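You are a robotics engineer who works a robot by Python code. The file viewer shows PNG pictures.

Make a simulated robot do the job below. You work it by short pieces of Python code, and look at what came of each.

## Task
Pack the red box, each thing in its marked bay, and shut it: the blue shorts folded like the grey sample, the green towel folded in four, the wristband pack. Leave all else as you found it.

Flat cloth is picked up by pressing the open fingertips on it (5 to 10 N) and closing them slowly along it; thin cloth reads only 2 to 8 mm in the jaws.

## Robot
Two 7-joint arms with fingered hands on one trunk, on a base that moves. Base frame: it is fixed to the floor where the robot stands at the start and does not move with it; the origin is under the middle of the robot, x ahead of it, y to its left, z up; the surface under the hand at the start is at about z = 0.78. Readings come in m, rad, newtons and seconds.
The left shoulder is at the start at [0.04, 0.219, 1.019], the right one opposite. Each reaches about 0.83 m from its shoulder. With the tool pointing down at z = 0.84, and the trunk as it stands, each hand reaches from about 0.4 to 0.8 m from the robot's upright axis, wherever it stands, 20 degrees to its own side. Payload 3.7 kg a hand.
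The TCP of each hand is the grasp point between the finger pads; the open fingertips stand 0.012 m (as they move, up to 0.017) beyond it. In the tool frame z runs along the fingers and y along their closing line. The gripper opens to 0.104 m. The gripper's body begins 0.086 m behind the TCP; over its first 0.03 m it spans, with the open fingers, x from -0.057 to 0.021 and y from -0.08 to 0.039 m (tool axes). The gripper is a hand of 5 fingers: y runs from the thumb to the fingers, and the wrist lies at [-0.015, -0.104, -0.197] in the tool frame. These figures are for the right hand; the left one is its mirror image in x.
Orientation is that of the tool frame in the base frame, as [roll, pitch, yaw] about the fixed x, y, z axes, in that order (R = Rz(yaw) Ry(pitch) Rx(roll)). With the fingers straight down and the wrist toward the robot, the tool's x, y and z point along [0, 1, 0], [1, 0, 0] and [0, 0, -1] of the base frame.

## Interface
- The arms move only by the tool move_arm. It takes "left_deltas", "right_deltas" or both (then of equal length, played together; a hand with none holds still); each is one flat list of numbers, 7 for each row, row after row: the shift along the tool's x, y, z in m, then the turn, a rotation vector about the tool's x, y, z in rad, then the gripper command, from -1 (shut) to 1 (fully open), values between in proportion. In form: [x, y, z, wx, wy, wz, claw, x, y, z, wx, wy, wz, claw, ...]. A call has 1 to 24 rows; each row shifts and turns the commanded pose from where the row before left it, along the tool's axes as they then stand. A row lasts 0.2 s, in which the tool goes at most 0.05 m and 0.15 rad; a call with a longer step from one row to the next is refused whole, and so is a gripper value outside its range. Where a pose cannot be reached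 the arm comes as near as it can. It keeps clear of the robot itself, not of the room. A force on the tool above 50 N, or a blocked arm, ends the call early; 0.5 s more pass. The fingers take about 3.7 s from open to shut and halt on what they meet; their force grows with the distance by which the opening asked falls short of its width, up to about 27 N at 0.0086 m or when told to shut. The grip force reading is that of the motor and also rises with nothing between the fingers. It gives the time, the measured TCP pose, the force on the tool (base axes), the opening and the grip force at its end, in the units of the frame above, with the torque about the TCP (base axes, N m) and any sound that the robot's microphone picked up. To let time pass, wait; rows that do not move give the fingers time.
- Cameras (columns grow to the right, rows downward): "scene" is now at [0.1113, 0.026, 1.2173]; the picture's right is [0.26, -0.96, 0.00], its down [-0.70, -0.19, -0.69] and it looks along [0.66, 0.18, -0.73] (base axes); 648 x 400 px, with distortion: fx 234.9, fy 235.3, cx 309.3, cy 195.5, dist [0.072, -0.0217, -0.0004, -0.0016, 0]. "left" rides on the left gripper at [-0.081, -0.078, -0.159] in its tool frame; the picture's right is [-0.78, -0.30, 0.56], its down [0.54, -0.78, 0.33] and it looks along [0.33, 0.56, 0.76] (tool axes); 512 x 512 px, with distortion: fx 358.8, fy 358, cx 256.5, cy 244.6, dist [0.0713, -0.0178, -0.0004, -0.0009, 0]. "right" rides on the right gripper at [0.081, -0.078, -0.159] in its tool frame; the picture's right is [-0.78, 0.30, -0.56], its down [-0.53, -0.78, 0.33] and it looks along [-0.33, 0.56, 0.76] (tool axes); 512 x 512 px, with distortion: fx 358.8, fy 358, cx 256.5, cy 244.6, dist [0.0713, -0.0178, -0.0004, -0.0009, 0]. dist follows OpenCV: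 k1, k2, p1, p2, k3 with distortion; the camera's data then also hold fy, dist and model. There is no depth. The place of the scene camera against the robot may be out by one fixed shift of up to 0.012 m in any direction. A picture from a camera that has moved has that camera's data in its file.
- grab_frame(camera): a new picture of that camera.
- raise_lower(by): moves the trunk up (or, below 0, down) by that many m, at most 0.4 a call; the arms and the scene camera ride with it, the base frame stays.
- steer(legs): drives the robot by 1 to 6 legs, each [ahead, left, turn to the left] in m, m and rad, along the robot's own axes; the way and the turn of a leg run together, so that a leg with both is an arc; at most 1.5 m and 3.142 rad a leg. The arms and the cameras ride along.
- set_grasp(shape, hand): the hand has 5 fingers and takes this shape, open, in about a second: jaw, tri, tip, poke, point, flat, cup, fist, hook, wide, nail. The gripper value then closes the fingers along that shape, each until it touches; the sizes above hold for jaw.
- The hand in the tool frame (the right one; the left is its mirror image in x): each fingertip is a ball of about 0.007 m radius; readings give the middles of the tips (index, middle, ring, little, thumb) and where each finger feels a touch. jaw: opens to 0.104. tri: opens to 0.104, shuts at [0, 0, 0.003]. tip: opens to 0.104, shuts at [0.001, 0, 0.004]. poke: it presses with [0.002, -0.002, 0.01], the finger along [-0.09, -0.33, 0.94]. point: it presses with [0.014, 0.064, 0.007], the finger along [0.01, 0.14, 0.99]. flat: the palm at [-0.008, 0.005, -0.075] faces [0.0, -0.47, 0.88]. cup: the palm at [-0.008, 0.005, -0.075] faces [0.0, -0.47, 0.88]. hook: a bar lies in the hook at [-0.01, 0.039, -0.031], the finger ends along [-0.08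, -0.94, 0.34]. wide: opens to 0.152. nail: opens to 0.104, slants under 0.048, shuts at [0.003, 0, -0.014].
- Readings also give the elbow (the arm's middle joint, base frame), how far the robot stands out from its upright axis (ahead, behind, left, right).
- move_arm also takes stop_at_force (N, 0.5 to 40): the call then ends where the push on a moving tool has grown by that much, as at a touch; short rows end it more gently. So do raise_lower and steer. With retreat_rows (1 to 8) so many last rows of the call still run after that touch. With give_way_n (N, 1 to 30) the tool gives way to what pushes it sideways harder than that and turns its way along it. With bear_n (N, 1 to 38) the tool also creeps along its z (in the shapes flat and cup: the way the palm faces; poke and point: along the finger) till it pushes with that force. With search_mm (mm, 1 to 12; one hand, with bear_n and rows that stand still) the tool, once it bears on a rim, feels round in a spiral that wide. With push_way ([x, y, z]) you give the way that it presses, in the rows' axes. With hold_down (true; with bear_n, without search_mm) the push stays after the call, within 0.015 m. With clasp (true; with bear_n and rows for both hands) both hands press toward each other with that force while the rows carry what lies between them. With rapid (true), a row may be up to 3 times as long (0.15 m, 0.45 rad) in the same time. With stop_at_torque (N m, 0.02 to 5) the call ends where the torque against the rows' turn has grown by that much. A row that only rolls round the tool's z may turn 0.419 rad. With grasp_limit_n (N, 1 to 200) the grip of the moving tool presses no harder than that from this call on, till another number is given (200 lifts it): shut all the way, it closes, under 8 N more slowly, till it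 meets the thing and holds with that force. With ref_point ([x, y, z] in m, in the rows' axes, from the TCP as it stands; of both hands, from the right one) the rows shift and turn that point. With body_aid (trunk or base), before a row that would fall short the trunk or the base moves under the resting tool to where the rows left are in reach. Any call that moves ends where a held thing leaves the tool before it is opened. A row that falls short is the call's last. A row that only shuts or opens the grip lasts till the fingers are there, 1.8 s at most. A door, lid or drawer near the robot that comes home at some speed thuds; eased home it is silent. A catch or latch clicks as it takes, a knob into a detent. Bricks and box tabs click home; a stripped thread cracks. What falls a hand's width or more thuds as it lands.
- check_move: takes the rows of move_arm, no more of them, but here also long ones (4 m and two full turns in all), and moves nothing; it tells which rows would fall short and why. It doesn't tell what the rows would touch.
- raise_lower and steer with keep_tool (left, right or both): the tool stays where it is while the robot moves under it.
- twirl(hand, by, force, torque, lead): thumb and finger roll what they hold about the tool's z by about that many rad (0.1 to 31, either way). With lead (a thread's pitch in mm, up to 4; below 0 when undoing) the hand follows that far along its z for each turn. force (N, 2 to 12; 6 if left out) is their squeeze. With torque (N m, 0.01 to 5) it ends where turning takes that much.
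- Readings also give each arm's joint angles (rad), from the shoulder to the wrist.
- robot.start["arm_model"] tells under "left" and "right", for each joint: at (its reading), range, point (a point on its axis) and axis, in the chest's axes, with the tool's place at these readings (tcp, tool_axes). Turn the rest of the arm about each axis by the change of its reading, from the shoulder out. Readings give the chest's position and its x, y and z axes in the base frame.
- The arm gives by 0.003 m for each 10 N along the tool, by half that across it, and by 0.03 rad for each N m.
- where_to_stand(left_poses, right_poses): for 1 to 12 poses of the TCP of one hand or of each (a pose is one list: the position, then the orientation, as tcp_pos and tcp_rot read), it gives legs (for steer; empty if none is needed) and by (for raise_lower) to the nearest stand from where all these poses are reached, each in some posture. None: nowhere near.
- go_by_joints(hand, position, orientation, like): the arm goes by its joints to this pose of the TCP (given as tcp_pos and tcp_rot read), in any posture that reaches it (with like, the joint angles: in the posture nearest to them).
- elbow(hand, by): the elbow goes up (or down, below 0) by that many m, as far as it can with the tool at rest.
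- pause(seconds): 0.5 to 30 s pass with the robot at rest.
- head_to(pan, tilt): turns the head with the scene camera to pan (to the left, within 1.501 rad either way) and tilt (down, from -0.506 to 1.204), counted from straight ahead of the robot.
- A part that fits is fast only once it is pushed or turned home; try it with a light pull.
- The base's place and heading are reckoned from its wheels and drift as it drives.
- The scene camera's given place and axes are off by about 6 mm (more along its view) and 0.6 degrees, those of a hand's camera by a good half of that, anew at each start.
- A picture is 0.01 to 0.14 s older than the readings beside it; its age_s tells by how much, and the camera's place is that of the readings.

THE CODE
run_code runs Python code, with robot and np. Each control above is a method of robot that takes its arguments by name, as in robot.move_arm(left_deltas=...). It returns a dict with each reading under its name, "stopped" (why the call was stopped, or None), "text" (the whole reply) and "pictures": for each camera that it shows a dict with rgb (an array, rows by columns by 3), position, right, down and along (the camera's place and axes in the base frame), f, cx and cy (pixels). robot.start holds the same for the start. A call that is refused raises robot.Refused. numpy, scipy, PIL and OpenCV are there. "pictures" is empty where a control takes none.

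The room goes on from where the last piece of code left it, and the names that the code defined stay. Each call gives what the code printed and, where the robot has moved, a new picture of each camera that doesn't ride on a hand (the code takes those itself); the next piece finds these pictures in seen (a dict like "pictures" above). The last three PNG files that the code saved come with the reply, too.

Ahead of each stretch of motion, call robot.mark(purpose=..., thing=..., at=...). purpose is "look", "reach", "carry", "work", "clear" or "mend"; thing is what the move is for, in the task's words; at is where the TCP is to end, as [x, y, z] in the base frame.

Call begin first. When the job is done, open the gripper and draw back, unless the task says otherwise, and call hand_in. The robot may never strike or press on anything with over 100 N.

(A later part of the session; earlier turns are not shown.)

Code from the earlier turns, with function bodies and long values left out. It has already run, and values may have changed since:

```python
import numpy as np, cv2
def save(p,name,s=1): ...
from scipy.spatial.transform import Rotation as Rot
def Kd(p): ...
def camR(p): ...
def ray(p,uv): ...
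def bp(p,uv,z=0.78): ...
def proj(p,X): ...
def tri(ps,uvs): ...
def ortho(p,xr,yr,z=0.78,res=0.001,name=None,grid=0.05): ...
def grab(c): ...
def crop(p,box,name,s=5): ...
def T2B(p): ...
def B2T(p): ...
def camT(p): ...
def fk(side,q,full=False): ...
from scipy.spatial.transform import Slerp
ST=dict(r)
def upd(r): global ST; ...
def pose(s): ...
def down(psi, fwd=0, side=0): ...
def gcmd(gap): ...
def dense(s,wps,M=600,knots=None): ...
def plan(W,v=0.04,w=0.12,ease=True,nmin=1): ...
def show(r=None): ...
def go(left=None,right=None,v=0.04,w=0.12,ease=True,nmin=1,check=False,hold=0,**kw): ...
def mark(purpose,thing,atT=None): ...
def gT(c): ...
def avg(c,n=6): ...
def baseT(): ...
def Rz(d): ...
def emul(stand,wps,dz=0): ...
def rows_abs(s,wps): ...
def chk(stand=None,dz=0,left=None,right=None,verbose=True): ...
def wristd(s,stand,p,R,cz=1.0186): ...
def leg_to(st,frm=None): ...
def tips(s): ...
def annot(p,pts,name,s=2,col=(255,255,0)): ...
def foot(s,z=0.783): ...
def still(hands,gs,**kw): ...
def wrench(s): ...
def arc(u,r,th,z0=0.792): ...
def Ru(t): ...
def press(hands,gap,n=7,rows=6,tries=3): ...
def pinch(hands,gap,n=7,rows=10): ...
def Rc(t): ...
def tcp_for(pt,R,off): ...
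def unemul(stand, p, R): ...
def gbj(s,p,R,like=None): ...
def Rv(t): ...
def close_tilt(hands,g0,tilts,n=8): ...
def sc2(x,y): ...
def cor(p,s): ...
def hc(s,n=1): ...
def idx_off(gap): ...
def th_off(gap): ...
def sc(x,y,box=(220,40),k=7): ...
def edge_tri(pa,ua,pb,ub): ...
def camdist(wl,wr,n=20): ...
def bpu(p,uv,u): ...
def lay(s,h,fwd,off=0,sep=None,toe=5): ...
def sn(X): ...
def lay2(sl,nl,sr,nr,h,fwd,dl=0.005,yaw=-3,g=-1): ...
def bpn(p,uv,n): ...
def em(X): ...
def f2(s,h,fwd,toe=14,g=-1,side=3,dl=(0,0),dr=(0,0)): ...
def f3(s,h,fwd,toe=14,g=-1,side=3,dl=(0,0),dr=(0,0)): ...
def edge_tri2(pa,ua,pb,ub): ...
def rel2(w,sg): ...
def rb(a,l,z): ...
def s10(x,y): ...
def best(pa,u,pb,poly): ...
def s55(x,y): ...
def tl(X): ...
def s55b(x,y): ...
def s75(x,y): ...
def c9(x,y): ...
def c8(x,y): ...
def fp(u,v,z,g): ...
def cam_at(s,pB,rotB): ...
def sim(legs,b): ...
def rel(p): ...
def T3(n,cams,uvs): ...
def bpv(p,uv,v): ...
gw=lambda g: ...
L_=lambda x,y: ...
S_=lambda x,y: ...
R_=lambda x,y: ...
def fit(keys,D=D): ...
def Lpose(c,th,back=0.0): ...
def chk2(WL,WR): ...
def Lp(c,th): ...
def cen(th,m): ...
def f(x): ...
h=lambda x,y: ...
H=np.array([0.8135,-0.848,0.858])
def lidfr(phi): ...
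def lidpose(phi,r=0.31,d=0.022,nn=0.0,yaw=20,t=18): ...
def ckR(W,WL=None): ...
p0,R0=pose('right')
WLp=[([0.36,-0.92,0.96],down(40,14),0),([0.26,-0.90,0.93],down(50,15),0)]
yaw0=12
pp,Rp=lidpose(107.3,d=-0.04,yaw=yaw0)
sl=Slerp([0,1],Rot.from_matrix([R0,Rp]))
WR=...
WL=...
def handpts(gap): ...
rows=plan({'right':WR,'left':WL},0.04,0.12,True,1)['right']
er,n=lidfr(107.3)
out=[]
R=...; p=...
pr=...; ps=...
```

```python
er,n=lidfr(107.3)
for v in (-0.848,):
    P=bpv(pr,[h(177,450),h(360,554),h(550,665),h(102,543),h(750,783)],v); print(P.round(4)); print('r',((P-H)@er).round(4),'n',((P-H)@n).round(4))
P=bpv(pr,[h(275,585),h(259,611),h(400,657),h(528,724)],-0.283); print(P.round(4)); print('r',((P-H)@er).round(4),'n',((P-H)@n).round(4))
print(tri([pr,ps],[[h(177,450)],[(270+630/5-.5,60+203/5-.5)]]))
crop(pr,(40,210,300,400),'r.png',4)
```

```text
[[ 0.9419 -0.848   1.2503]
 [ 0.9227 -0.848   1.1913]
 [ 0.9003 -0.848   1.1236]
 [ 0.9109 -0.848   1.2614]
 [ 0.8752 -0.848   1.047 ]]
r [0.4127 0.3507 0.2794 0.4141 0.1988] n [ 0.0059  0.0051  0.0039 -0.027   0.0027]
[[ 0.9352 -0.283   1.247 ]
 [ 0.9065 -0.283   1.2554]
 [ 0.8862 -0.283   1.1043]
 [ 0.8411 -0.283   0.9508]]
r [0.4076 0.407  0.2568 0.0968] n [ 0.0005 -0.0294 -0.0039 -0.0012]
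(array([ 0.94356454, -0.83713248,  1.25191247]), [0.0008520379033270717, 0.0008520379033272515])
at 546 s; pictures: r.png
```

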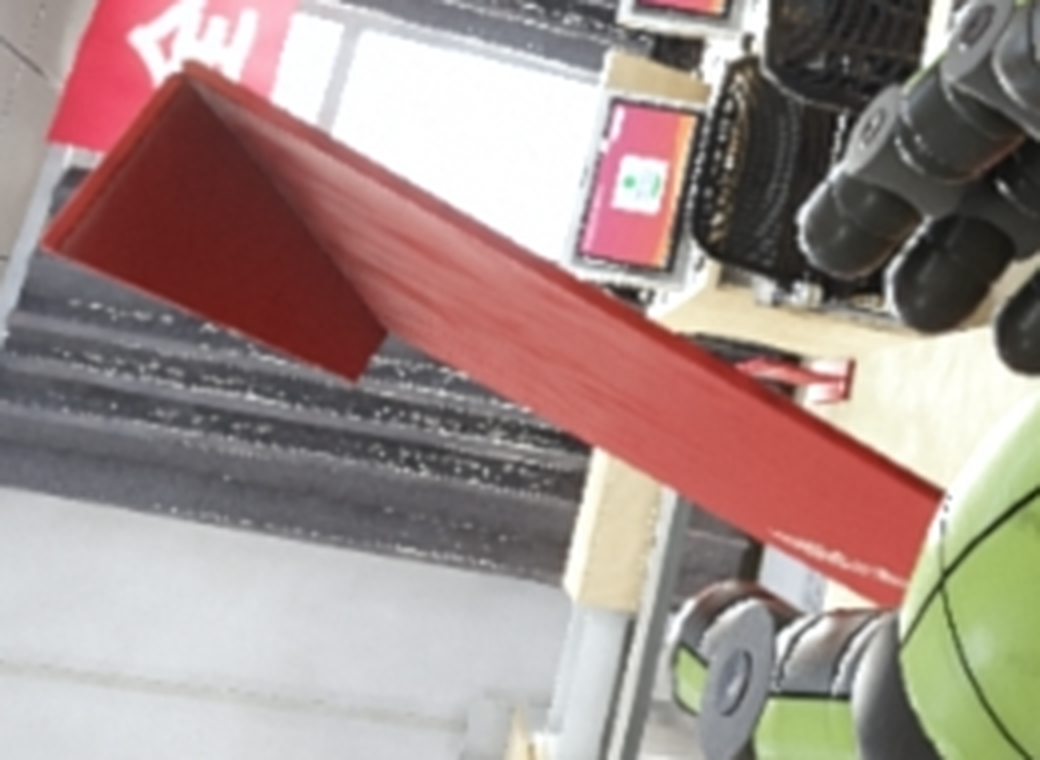

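```python
gl=gw(0.024); NN=-0.003; DD=0.027
def LP(f,**k):
    k.setdefault('d',DD); k.setdefault('nn',NN); k.setdefault('yaw',np.interp(f,[0,108],[22,12])); return lidpose(f,**k)
mark('reach','red box lid',LP(108)[0])
r=go(right=[(*LP(108,d=-0.005),gw(0.036)),(*LP(108),gl)],v=0.015,stop_at_force=3); show()
if not r['stopped']:
    mark('work','red box lid',LP(3)[0])
    r=go(right=[(*LP(f),gl) for f in (104,98,92,86,80)],v=0.012,stop_at_force=6); show(); print([l for l in r['text'].split('\n') if 'touch' in l or 'sound' in l])
pr=hc('right',2); pl=hc('left',2); ps=avg('scene',3); save(pr,'r.png',2); save(pl,'l.png',2); save(ps,'s.png',2)
```

```text
left T [ 0.2602 -0.9001  0.9306] psi 49.9 z [ 0.17  0.2  -0.96] F [-0.2 -0.6 -0.5] gap 0.0611 gf 0.1 q [ 1.47  2.   -1.5   2.24  1.84 -0.64 -0.32] el [ 0.03 -1.27  1.11]
right T [ 0.9063 -0.8202  1.1533] psi 17.8 z [-0.23  0.93  0.28] F [-0.4  0.2 -0.1] gap 0.0248 gf 0.1 q [ 0.65  0.28 -0.2   2.11 -0.14 -1.13  2.33] el [ 0.9  -1.18  0.86]
base T [ 0.543 -1.338] h 74.7 chest z 1.0923 t 549.5 stopped None
left T [ 0.26   -0.9     0.9306] psi 49.9 z [ 0.17  0.2  -0.96] F [-0.2 -0.5 -0.6] gap 0.0611 gf 0.0 q [ 1.47  2.   -1.5   2.24  1.84 -0.64 -0.32] el [ 0.03 -1.27  1.11]
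right T [ 0.7569 -0.8218  1.1639] psi 18.0 z [-0.35  0.92  0.19] F [-0.5  0.3 -0.3] gap 0.0246 gf 0.1 q [ 0.73  0.24 -0.63  2.14 -0.55 -1.13  2.24] el [ 0.89 -1.16  0.87]
base T [ 0.543 -1.338] h 74.7 chest z 1.093 t 556.0 stopped None
[]
at 556 s; pictures: scene, r.png, l.png, s.png
```

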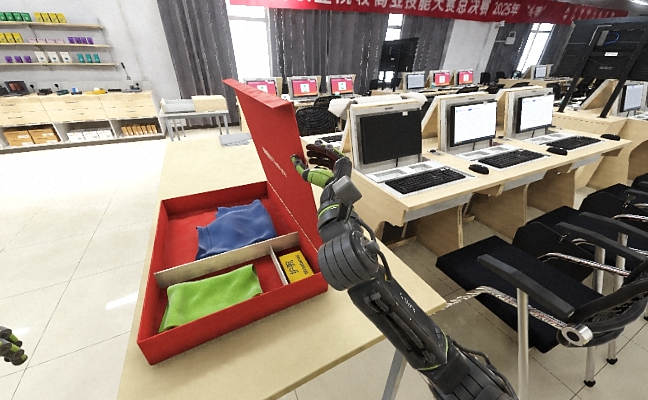

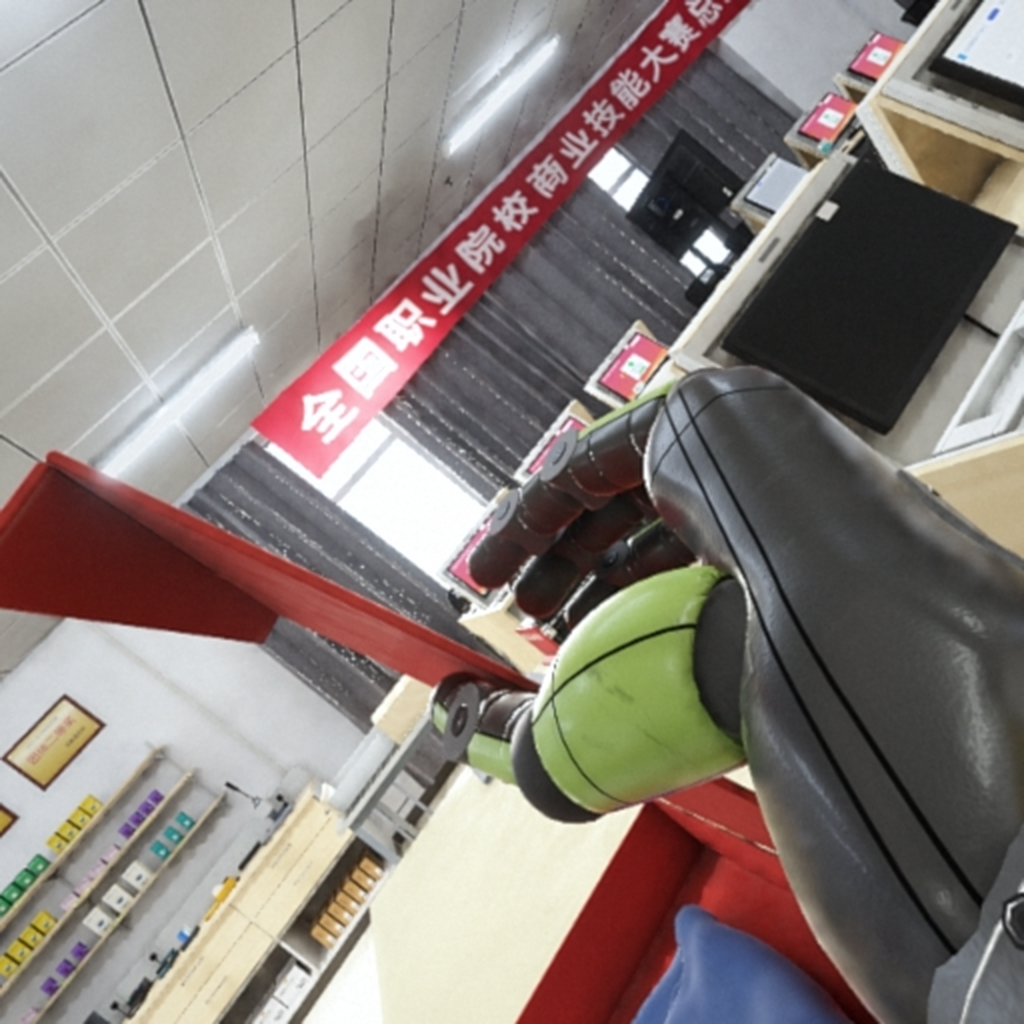

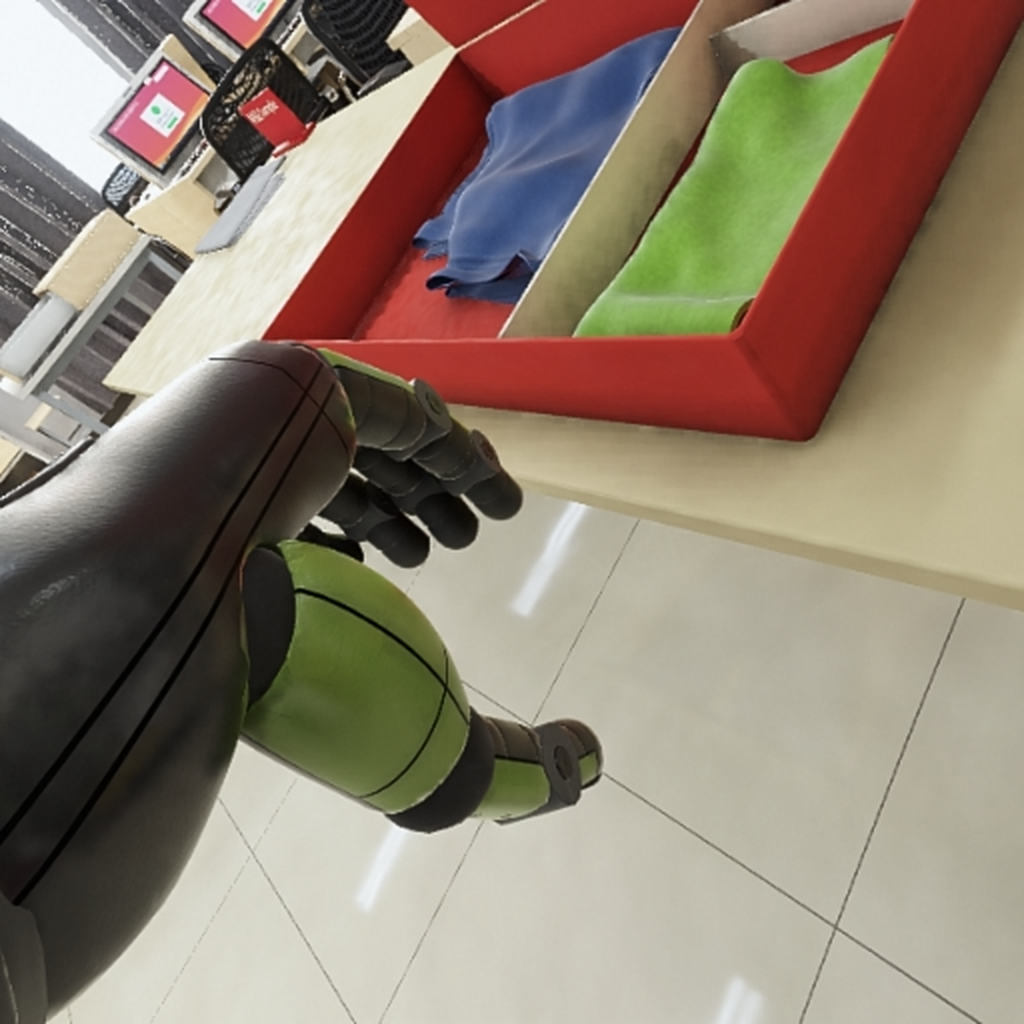

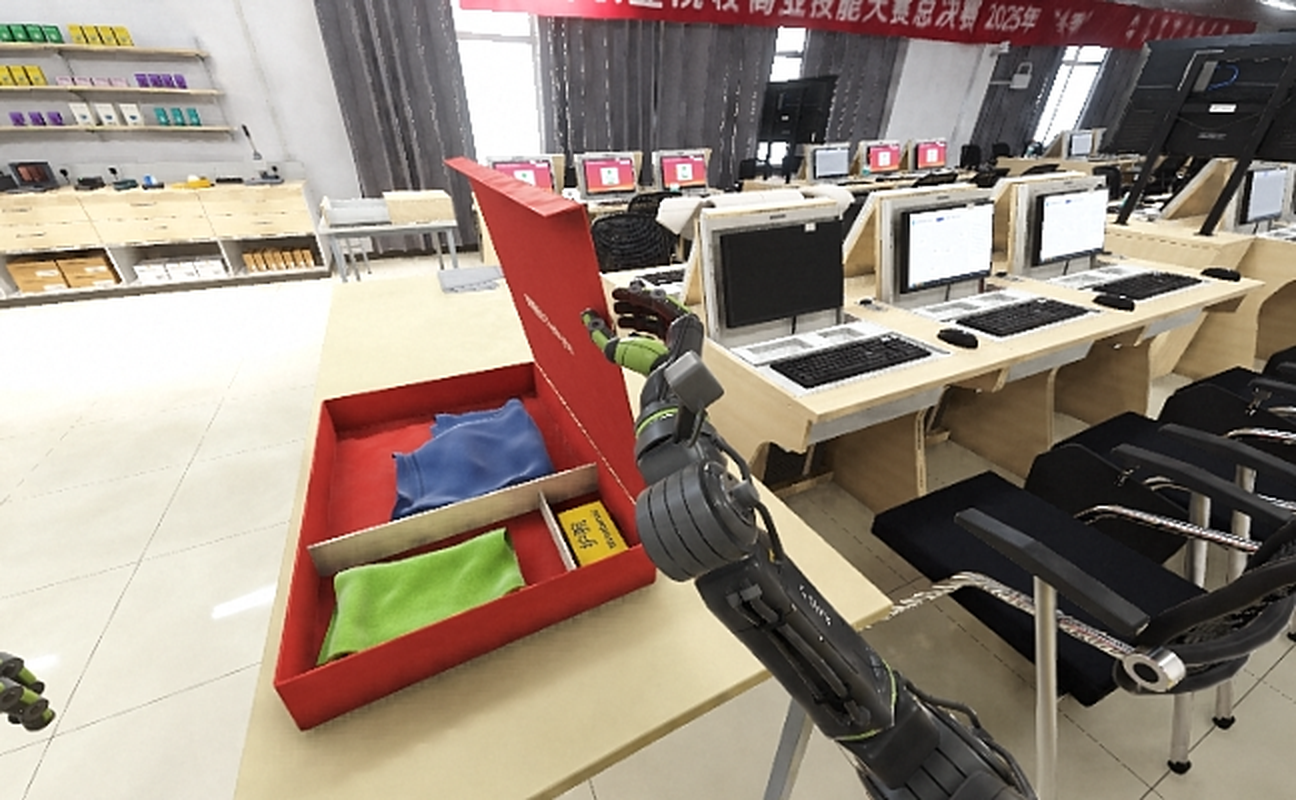

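```python
W=[(*LP(f,t=np.interp(f,[15,60],[21,18])),gl) for f in (72,62,52,42,33,24,15)]
go(right=W,check=True)
r=go(right=W,v=0.022,w=0.09); show(); print([l for l in r['text'].split('\n') if 'touch' in l or 'sound' in l]); print(tips('right').round(3))
p,R=pose('right'); print('wrist',(p+R@[-0.015,-0.104,-0.197]).round(3),'cam',(p+R@[0.081,-0.078,-0.159]).round(3))
pr=hc('right',3); pl=hc('left',3); ps=avg('scene',3); save(pr,'r.png',2); save(pl,'l.png',2); save(ps,'s.png',2)
```

```text
12 rows; every row is in reach
right fingertips at the last pose, as now bent (base frame): [[0.676, -0.681, 0.953], [0.69, -0.672, 0.949], [0.706, -0.665, 0.947], [0.724, -0.666, 0.948], [0.68, -0.692, 0.915]]
left T [ 0.26   -0.9001  0.9307] psi 49.9 z [ 0.17  0.2  -0.96] F [-0.2 -0.6 -0.6] gap 0.0611 gf 0.0 q [ 1.47  2.   -1.49  2.24  1.84 -0.64 -0.31] el [ 0.03 -1.27  1.11]
right T [ 0.5134 -0.8209  0.9344] psi 70.7 z [-0.41  0.87 -0.26] F [-0.9 -0.3 -1.6] gap 0.025 gf 0.0 q [ 0.73  0.17 -1.35  1.73 -1.18 -0.86  1.97] el [ 0.86 -1.16  0.86]
base T [ 0.543 -1.338] h 74.7 chest z 1.0925 t 560.3 stopped None
['right_touch: [-, -, -, -, [0.0014, -0.0244, -0.0304]]']
[[ 0.508 -0.812  0.952]
 [ 0.524 -0.807  0.948]
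 [ 0.541 -0.804  0.947]
 [ 0.559 -0.809  0.948]
 [ 0.51  -0.825  0.915]]
wrist [ 0.595 -1.023  0.886] cam [ 0.496 -1.015  0.923]
at 560 s; pictures: scene, r.png, l.png, s.png
```

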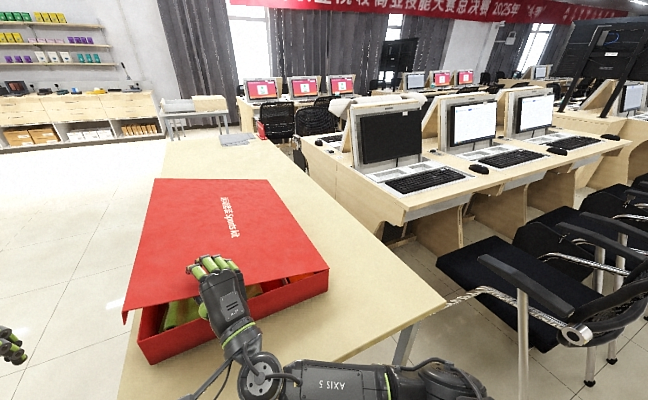

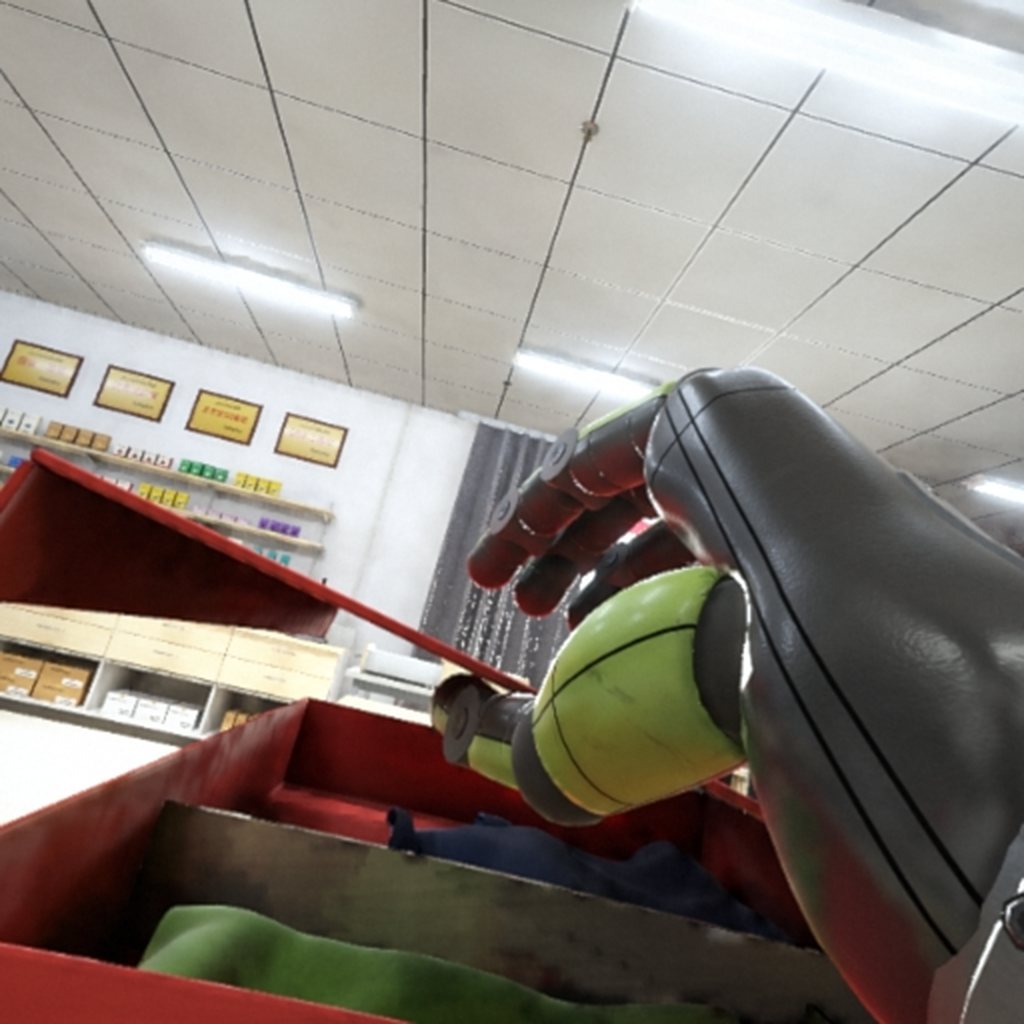

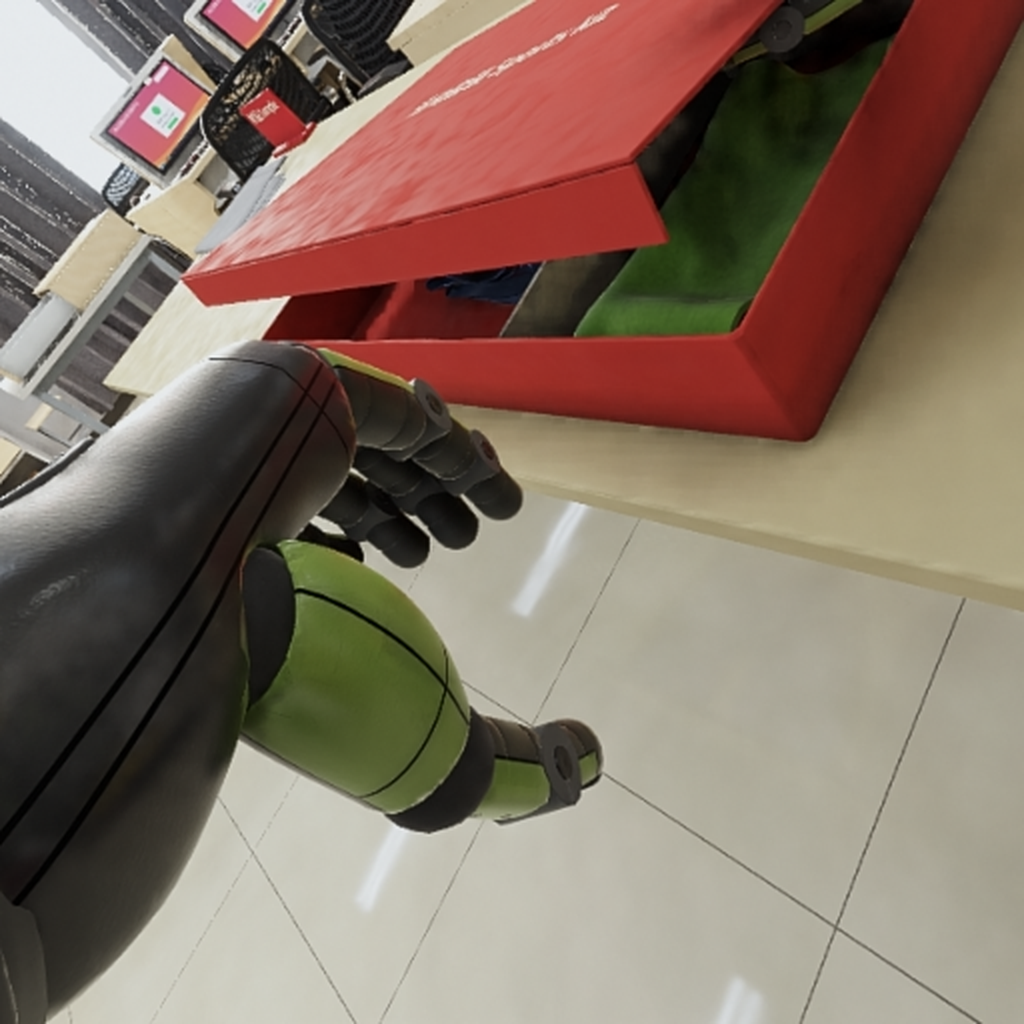

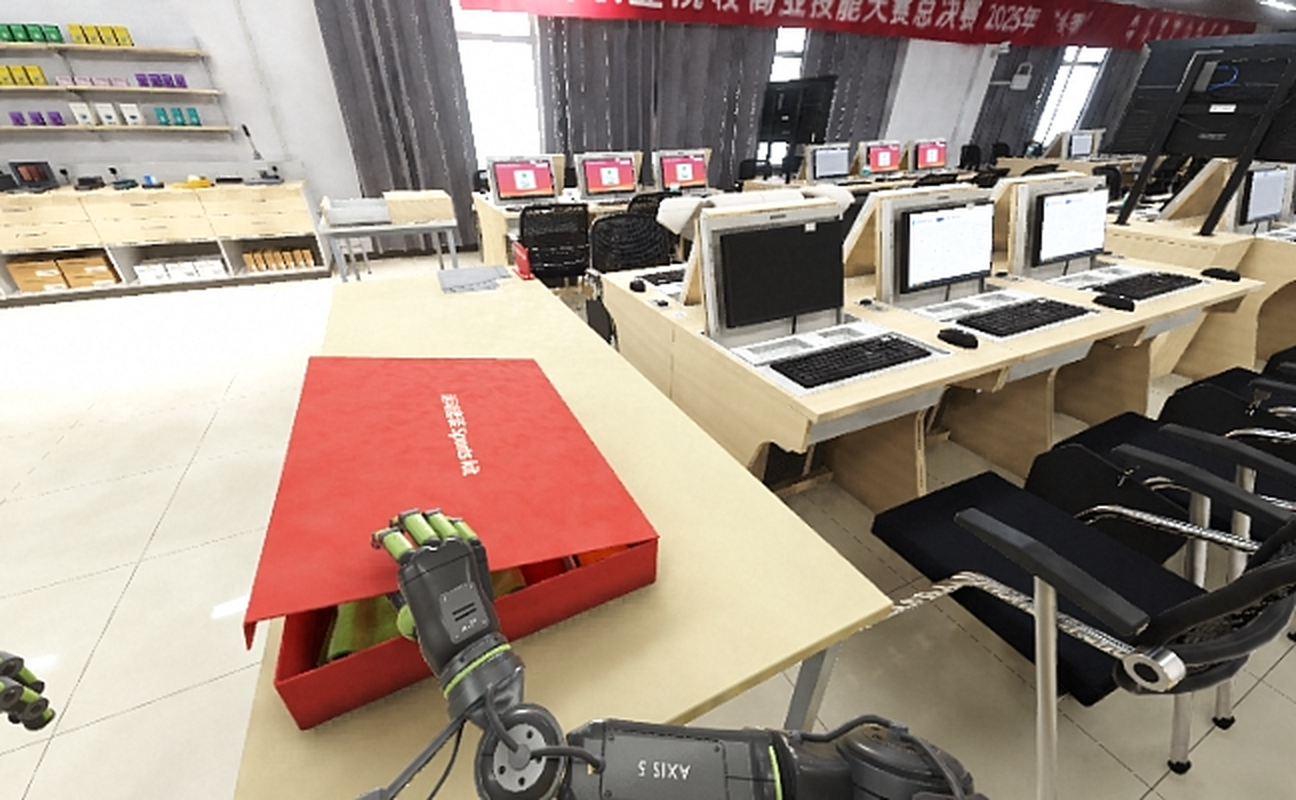

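```python
prA=pr; crop(prA,(0,420,260,512),'a.png',4)
thl=np.array(ST['right_fingertips'])[4]; print(thl)
def TP(pt,phi,t,yaw=22):
    R=lidpose(phi,yaw=yaw,t=t)[1]; return tcp_for(pt,R,thl),R
r=go(right=[(*TP([0.507,-0.826,0.897],10,23),gl),(*TP([0.505,-0.832,0.877],5,25),gl)],v=0.010,w=0.06); show(); print([l for l in r['text'].split('\n') if 'touch' in l or 'sound' in l]); print(tips('right').round(4))
p,R=pose('right'); print('wrist',(p+R@[-0.015,-0.104,-0.197]).round(3),'cam',(p+R@[0.081,-0.078,-0.159]).round(3))
pr=hc('right',3); pl=hc('left',3); save(pr,'r.png',2); save(pl,'l.png',2)
```

```text
[ 0.0001 -0.0204  0.003 ]
left T [ 0.26   -0.8999  0.9305] psi 49.9 z [ 0.17  0.2  -0.96] F [-0.  -0.6 -0.7] gap 0.0611 gf 0.0 q [ 1.47  2.   -1.49  2.24  1.84 -0.64 -0.31] el [ 0.03 -1.27  1.11]
right T [ 0.5049 -0.8265  0.8968] psi 101.2 z [-0.37  0.84 -0.39] F [-0.6  0.5 -1.7] gap 0.0265 gf 0.0 q [ 0.75  0.2  -1.4   1.74 -1.05 -0.8   1.77] el [ 0.87 -1.16  0.87]
base T [ 0.543 -1.338] h 74.7 chest z 1.0925 t 562.0 stopped None
['right_touch: [-, -, -, -, [-0.0012, -0.0231, -0.0233]]']
[[ 0.4963 -0.8172  0.9129]
 [ 0.5124 -0.8116  0.9118]
 [ 0.5293 -0.808   0.9131]
 [ 0.5464 -0.8122  0.9185]
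 [ 0.5055 -0.8322  0.8766]]
wrist [ 0.6   -1.027  0.877] cam [ 0.495 -1.021  0.894]
at 562 s; pictures: scene, a.png, r.png, l.png
```

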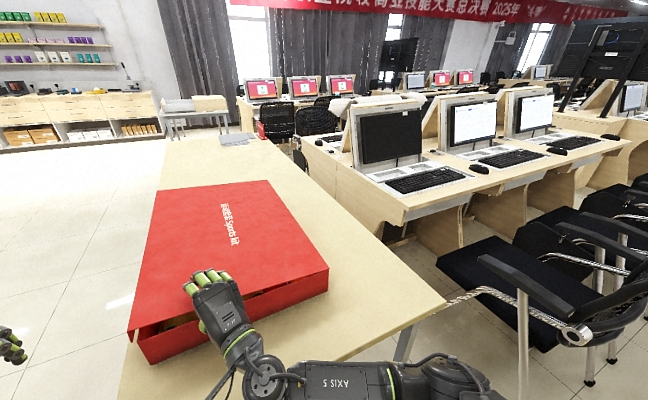

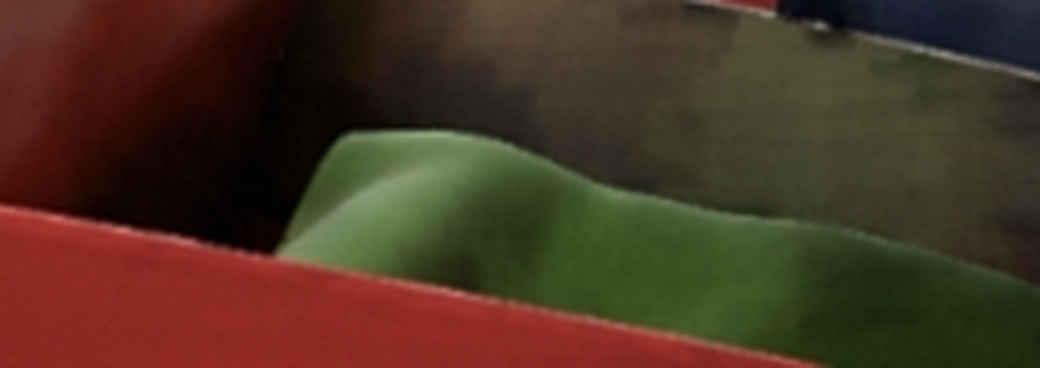

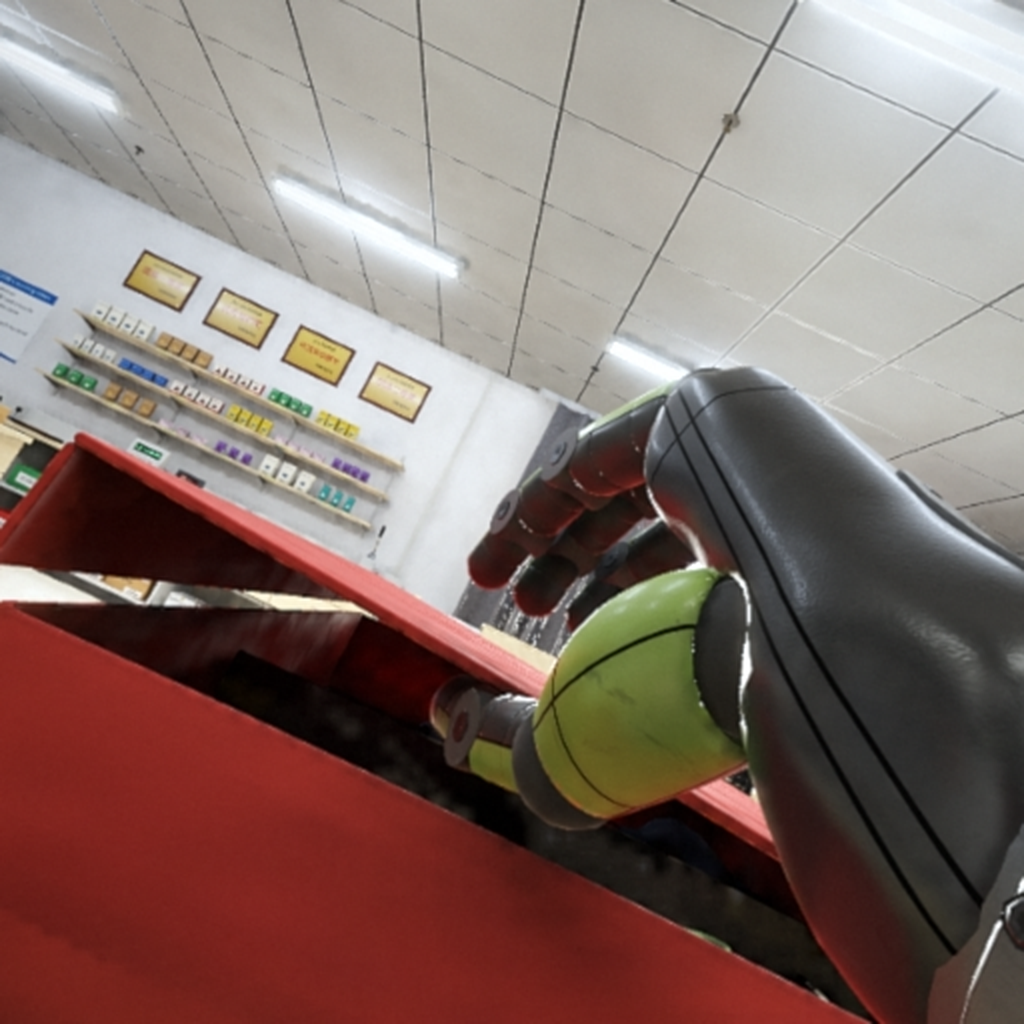

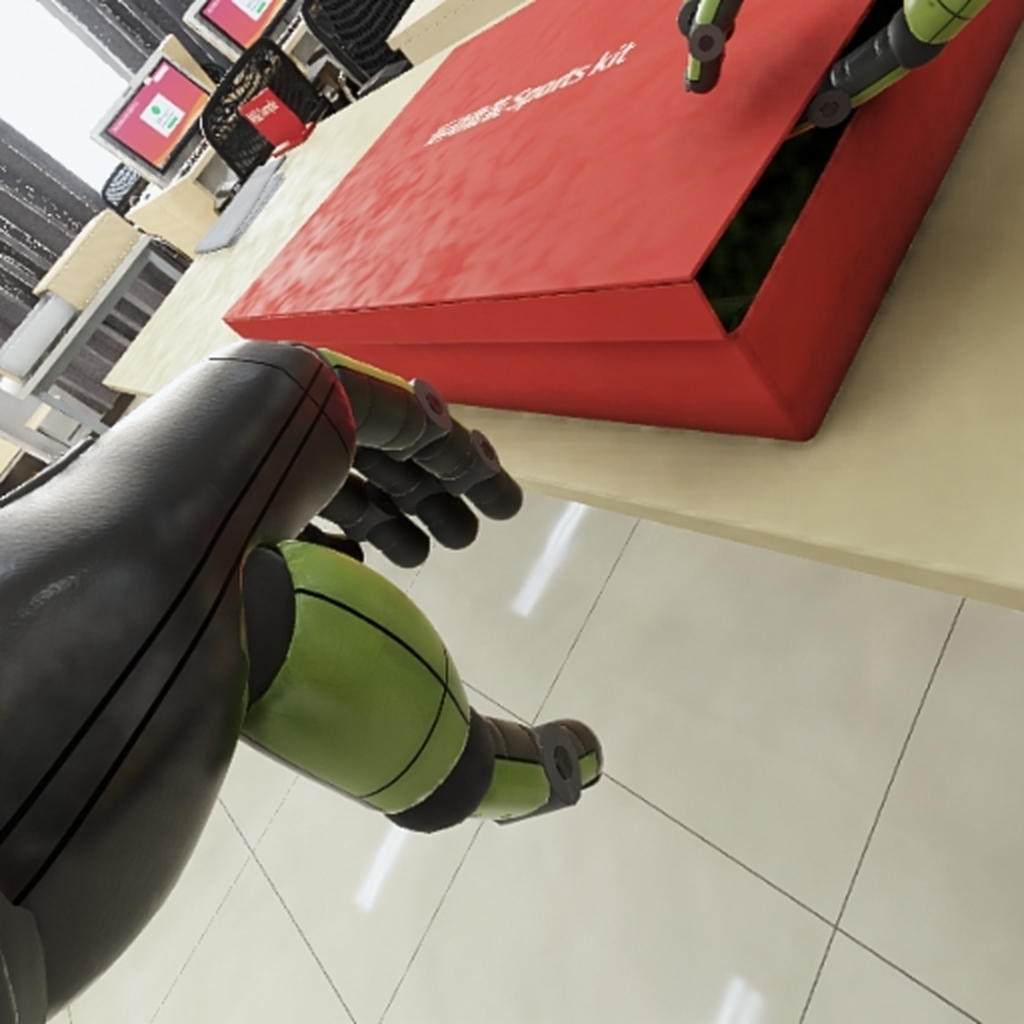

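```python
def plane(p,a,b):
    d=ray(p,[a,b]); nn=np.cross(d[0],d[1]); nn/=np.linalg.norm(nn); return nn,nn@np.array(p['position'])
n1,d1=plane(prA,(0,420+207/4-.5),(820/4-.5,420+367/4-.5)); n2,d2=plane(pr,h(30,615),h(700,935))
for u in (0.45,0.505):
    print(u,np.linalg.solve(np.array([n1,n2,[1,0,0]]),[d1,d2,u]).round(4))
print(bpv(pr,[h(12,603),h(400,787),h(700,935)],-0.850).round(4)); print('lid under',bpv(pr,[h(78,447),h(350,603),h(470,672)],-0.850).round(4))
p,R=pose('right'); print('touch',(p+R@[-0.0012,-0.0231,-0.0233]).round(4))
```

```text
0.45 [ 0.45   -0.8549  0.8588]
0.505 [ 0.505 -0.855  0.859]
[[ 0.4049 -0.85    0.8582]
 [ 0.4994 -0.85    0.8578]
 [ 0.572  -0.85    0.8582]]
lid under [[ 0.3986 -0.85    0.8945]
 [ 0.4707 -0.85    0.8887]
 [ 0.5027 -0.85    0.8863]]
touch [ 0.5165 -0.8547  0.8846]
at 562 s; pictures: none, as the robot has not moved
```

```python
W=[(*TP(pt,f,t),gl) for pt,f,t in (([0.505,-0.843,0.871],3.5,25),([0.506,-0.853,0.8678],2.5,26),([0.507,-0.859,0.8645],2,27),([0.508,-0.863,0.858],1,28),([0.508,-0.867,0.852],0,29))]
mark('work','red box lid',W[-1][0])
r=go(right=W,v=0.003,w=0.04,stop_at_force=5); show(); print([l for l in r['text'].split('\n') if 'touch' in l or 'sound' in l or 'heard' in l]); print(tips('right').round(4)); print(r['text'][-300:])
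pr=hc('right',3); pl=hc('left',3); save(pr,'r.png',2); save(pl,'l.png',2)
```

```text
left T [ 0.26   -0.9002  0.9307] psi 49.9 z [ 0.17  0.2  -0.96] F [-0.  -0.5 -0.6] gap 0.0611 gf 0.0 q [ 1.47  2.   -1.49  2.24  1.84 -0.64 -0.32] el [ 0.03 -1.27  1.11]
right T [ 0.5054 -0.8605  0.8727] psi 111.5 z [-0.33  0.81 -0.48] F [-0.4  0.2 -0.1] gap 0.025 gf 0.0 q [ 0.74  0.25 -1.47  1.85 -0.91 -0.86  1.58] el [ 0.88 -1.17  0.87]
base T [ 0.543 -1.338] h 74.7 chest z 1.0926 t 566.0 stopped None
['heard: click']
[[ 0.4951 -0.8503  0.8871]
 [ 0.5112 -0.8446  0.8874]
 [ 0.5279 -0.8408  0.8903]
 [ 0.5443 -0.8445  0.8978]
 [ 0.5082 -0.8676  0.8531]]
trunk travel left (down, up): [-0.331, 0.141]
robot x, y, heading: [0.8243, -1.1854, 1.526]
stands out: [0.49, 0.38, 0.58, 0.33]
chest position: [0.8231, -1.1859, 1.0926]
chest axes: [[0.0416, 0.9991, 0.0], [-0.9991, 0.0416, -0.002], [-0.002, 0.0001, 1.0]]
head pan, tilt: [-0.152, 0.52]
heard: click
at 566 s; pictures: scene, r.png, l.png
```

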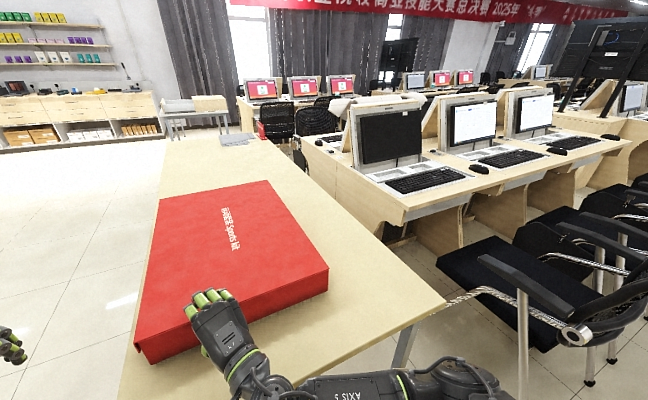

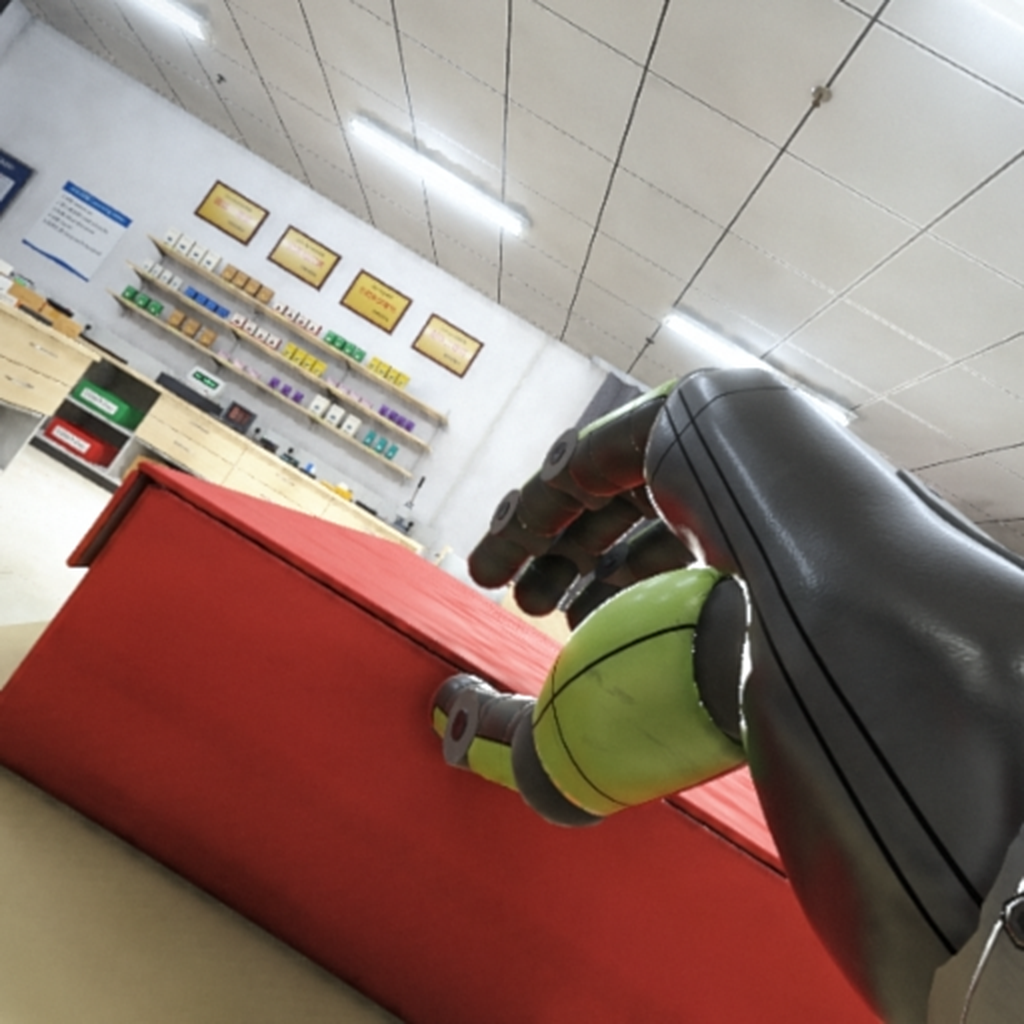

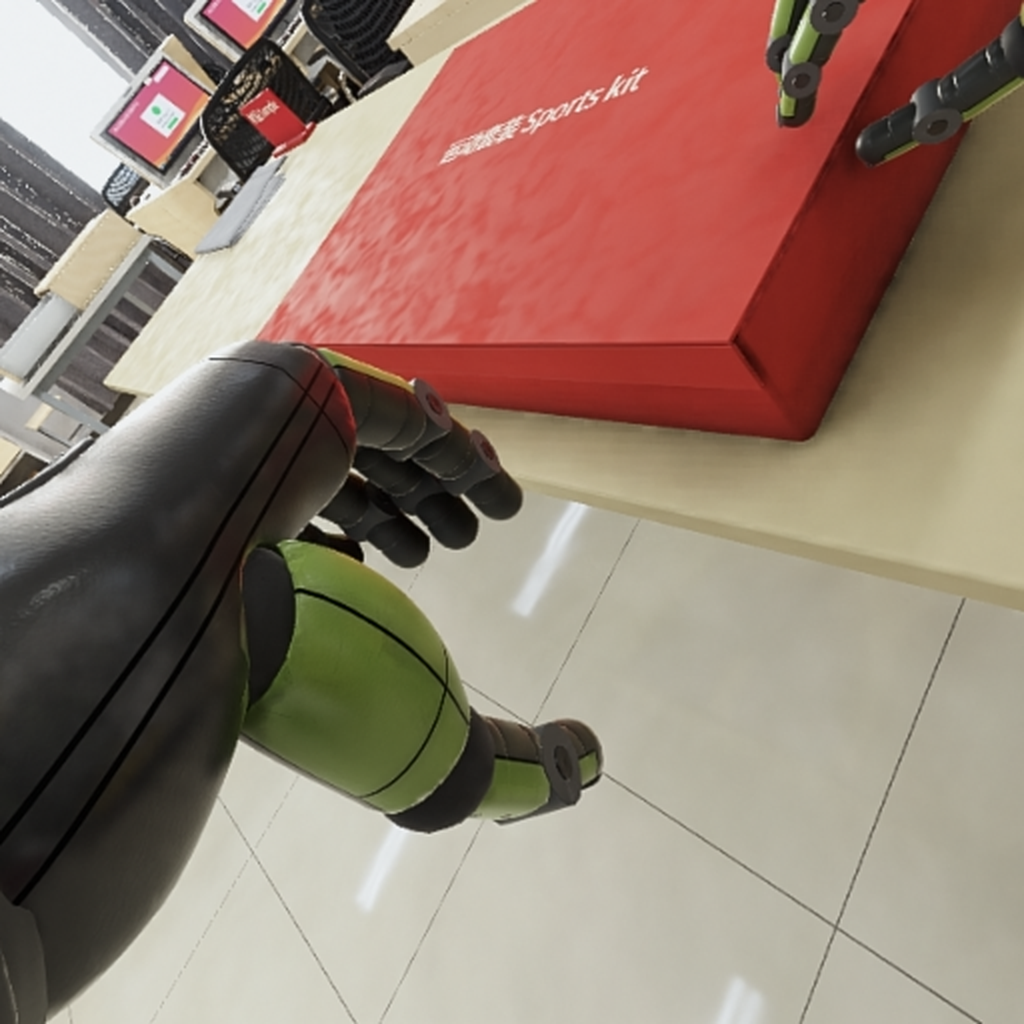

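```python
pr=hc('right',6)
crop(pr,(20,215,250,360),'a.png',5); crop(pr,(310,370,420,460),'b.png',6)
print('seam',bpv(pr,[h(150,478),h(300,570),h(450,664),h(680,808),h(780,870)],-0.853).round(4))
```

```text
seam [[ 0.4026 -0.853   0.8587]
 [ 0.4511 -0.853   0.8587]
 [ 0.4999 -0.853   0.8585]
 [ 0.5722 -0.853   0.859 ]
 [ 0.6021 -0.853   0.8596]]
at 566 s; pictures: a.png, b.png
```

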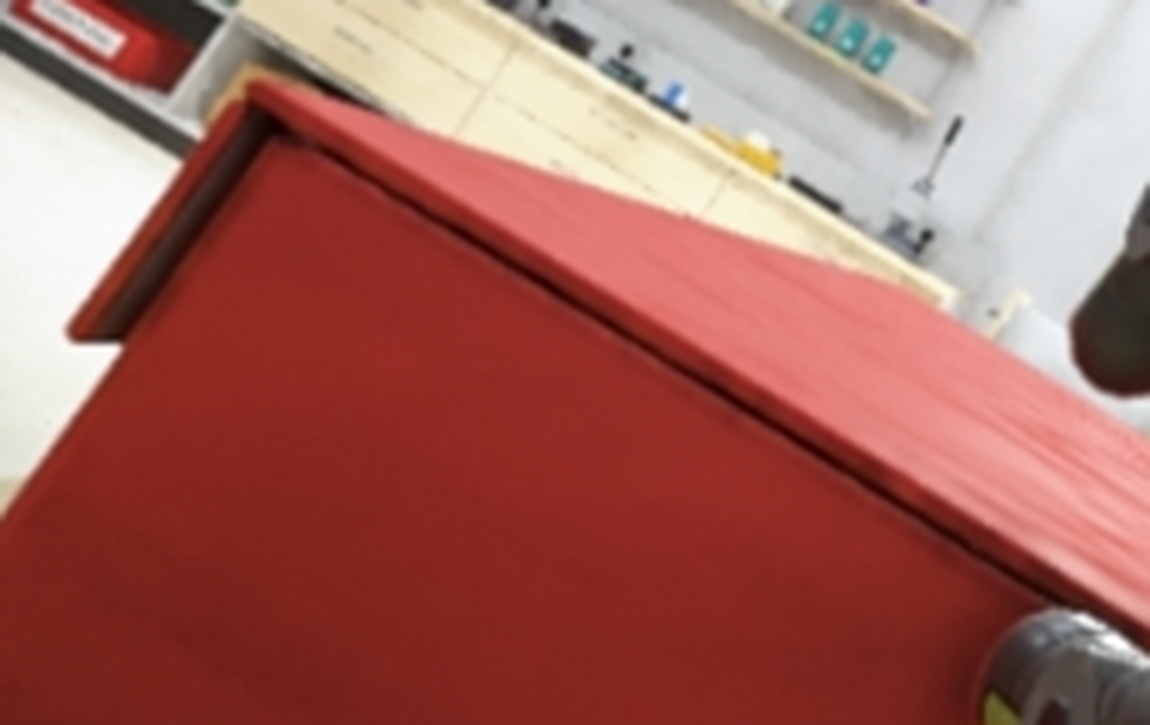

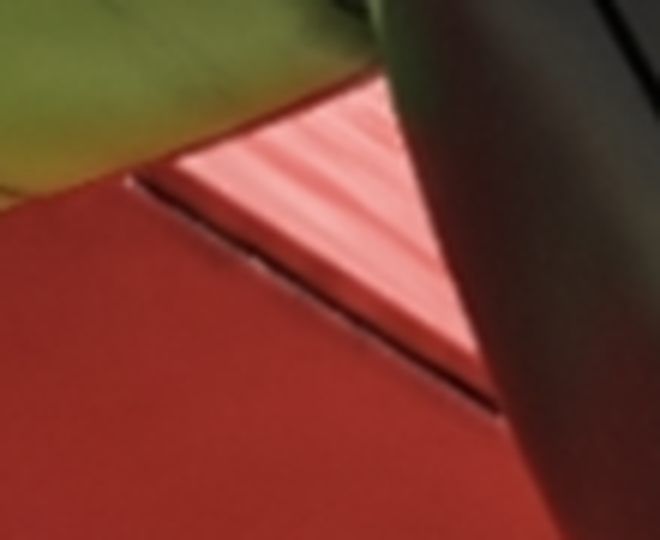

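```python
p,R=pose('right'); pL,RL=pose('left')
R2=lidpose(0,yaw=18,t=50)[1]; sl=Slerp([0,1],Rot.from_matrix([R,R2]))
WR=[(p+[0.008,-0.035,0.02],sl(0.2).as_matrix(),gw(0.04)),([0.59,-0.95,0.97],sl(0.8).as_matrix(),gw(0.085)),([0.64,-0.965,1.0],R2,gw(0.104))]
WL=[(pL,RL,gcmd(0.075)),(pL,RL,gcmd(0.095)),(pL,RL,1.0)]
go(left=WL,right=WR,check=True)
mark('clear','red box',WR[-1][0])
r=go(left=WL,right=WR,v=0.03,w=0.1,hold=1); show(); print(r['text'][-200:])
ps=avg('scene',8); save(ps,'s.png',2); pl=hc('left',2); save(pl,'l.png',2)
print(bp(ps,[h(301,732),h(656,581)],0.78).round(3))
```

```text
8 rows; right hand would fall short: row 6, 7, 8 (row 6: joint 4 at its end (1 is at the shoulder); short by 0.01 m and 0.017 rad; the last pose is in reach with the trunk moved by 0.1 m; with body_aid the robot looks for a place from which the rows are in reach)
left fingertips at the last pose, as now bent (base frame): [[0.475, -0.791, 0.936], [0.459, -0.783, 0.936], [0.445, -0.775, 0.94], [0.431, -0.77, 0.953], [0.436, -0.852, 0.918]]
right fingertips at the last pose, as now bent (base frame): [[0.823, -0.788, 1.009], [0.837, -0.779, 1.009], [0.853, -0.772, 1.013], [0.868, -0.77, 1.023], [0.844, -0.812, 0.984]]
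left T [ 0.2612 -0.8999  0.9306] psi 49.9 z [ 0.17  0.2  -0.96] F [-0.1 -0.6 -0.8] gap 0.0998 gf 0.1 q [ 1.47  1.99 -1.49  2.24  1.83 -0.64 -0.31] el [ 0.03 -1.27  1.11]
right T [ 0.6005 -0.9524  0.9768] psi 108.9 z [-0.22  0.65 -0.73] F [-0.6  0.2 -0.4] gap 0.0922 gf 0.0 q [ 1.    0.49 -1.28  2.51 -0.04 -1.38  1.13] el [ 0.96 -1.15  0.94]
base T [ 0.543 -1.338] h 74.7 chest z 1.0919 t 568.8 stopped None
tands out: [0.45, 0.38, 0.58, 0.42]
chest position: [0.8236, -1.1857, 1.0919]
chest axes: [[0.0416, 0.9991, -0.0001], [-0.9991, 0.0416, -0.0016], [-0.0015, 0.0002, 1.0]]
head pan, tilt: [-0.152, 0.52]
[[ 0.404 -0.858  0.78 ]
 [ 0.809 -0.85   0.78 ]]
at 569 s; pictures: scene, s.png, l.png
```

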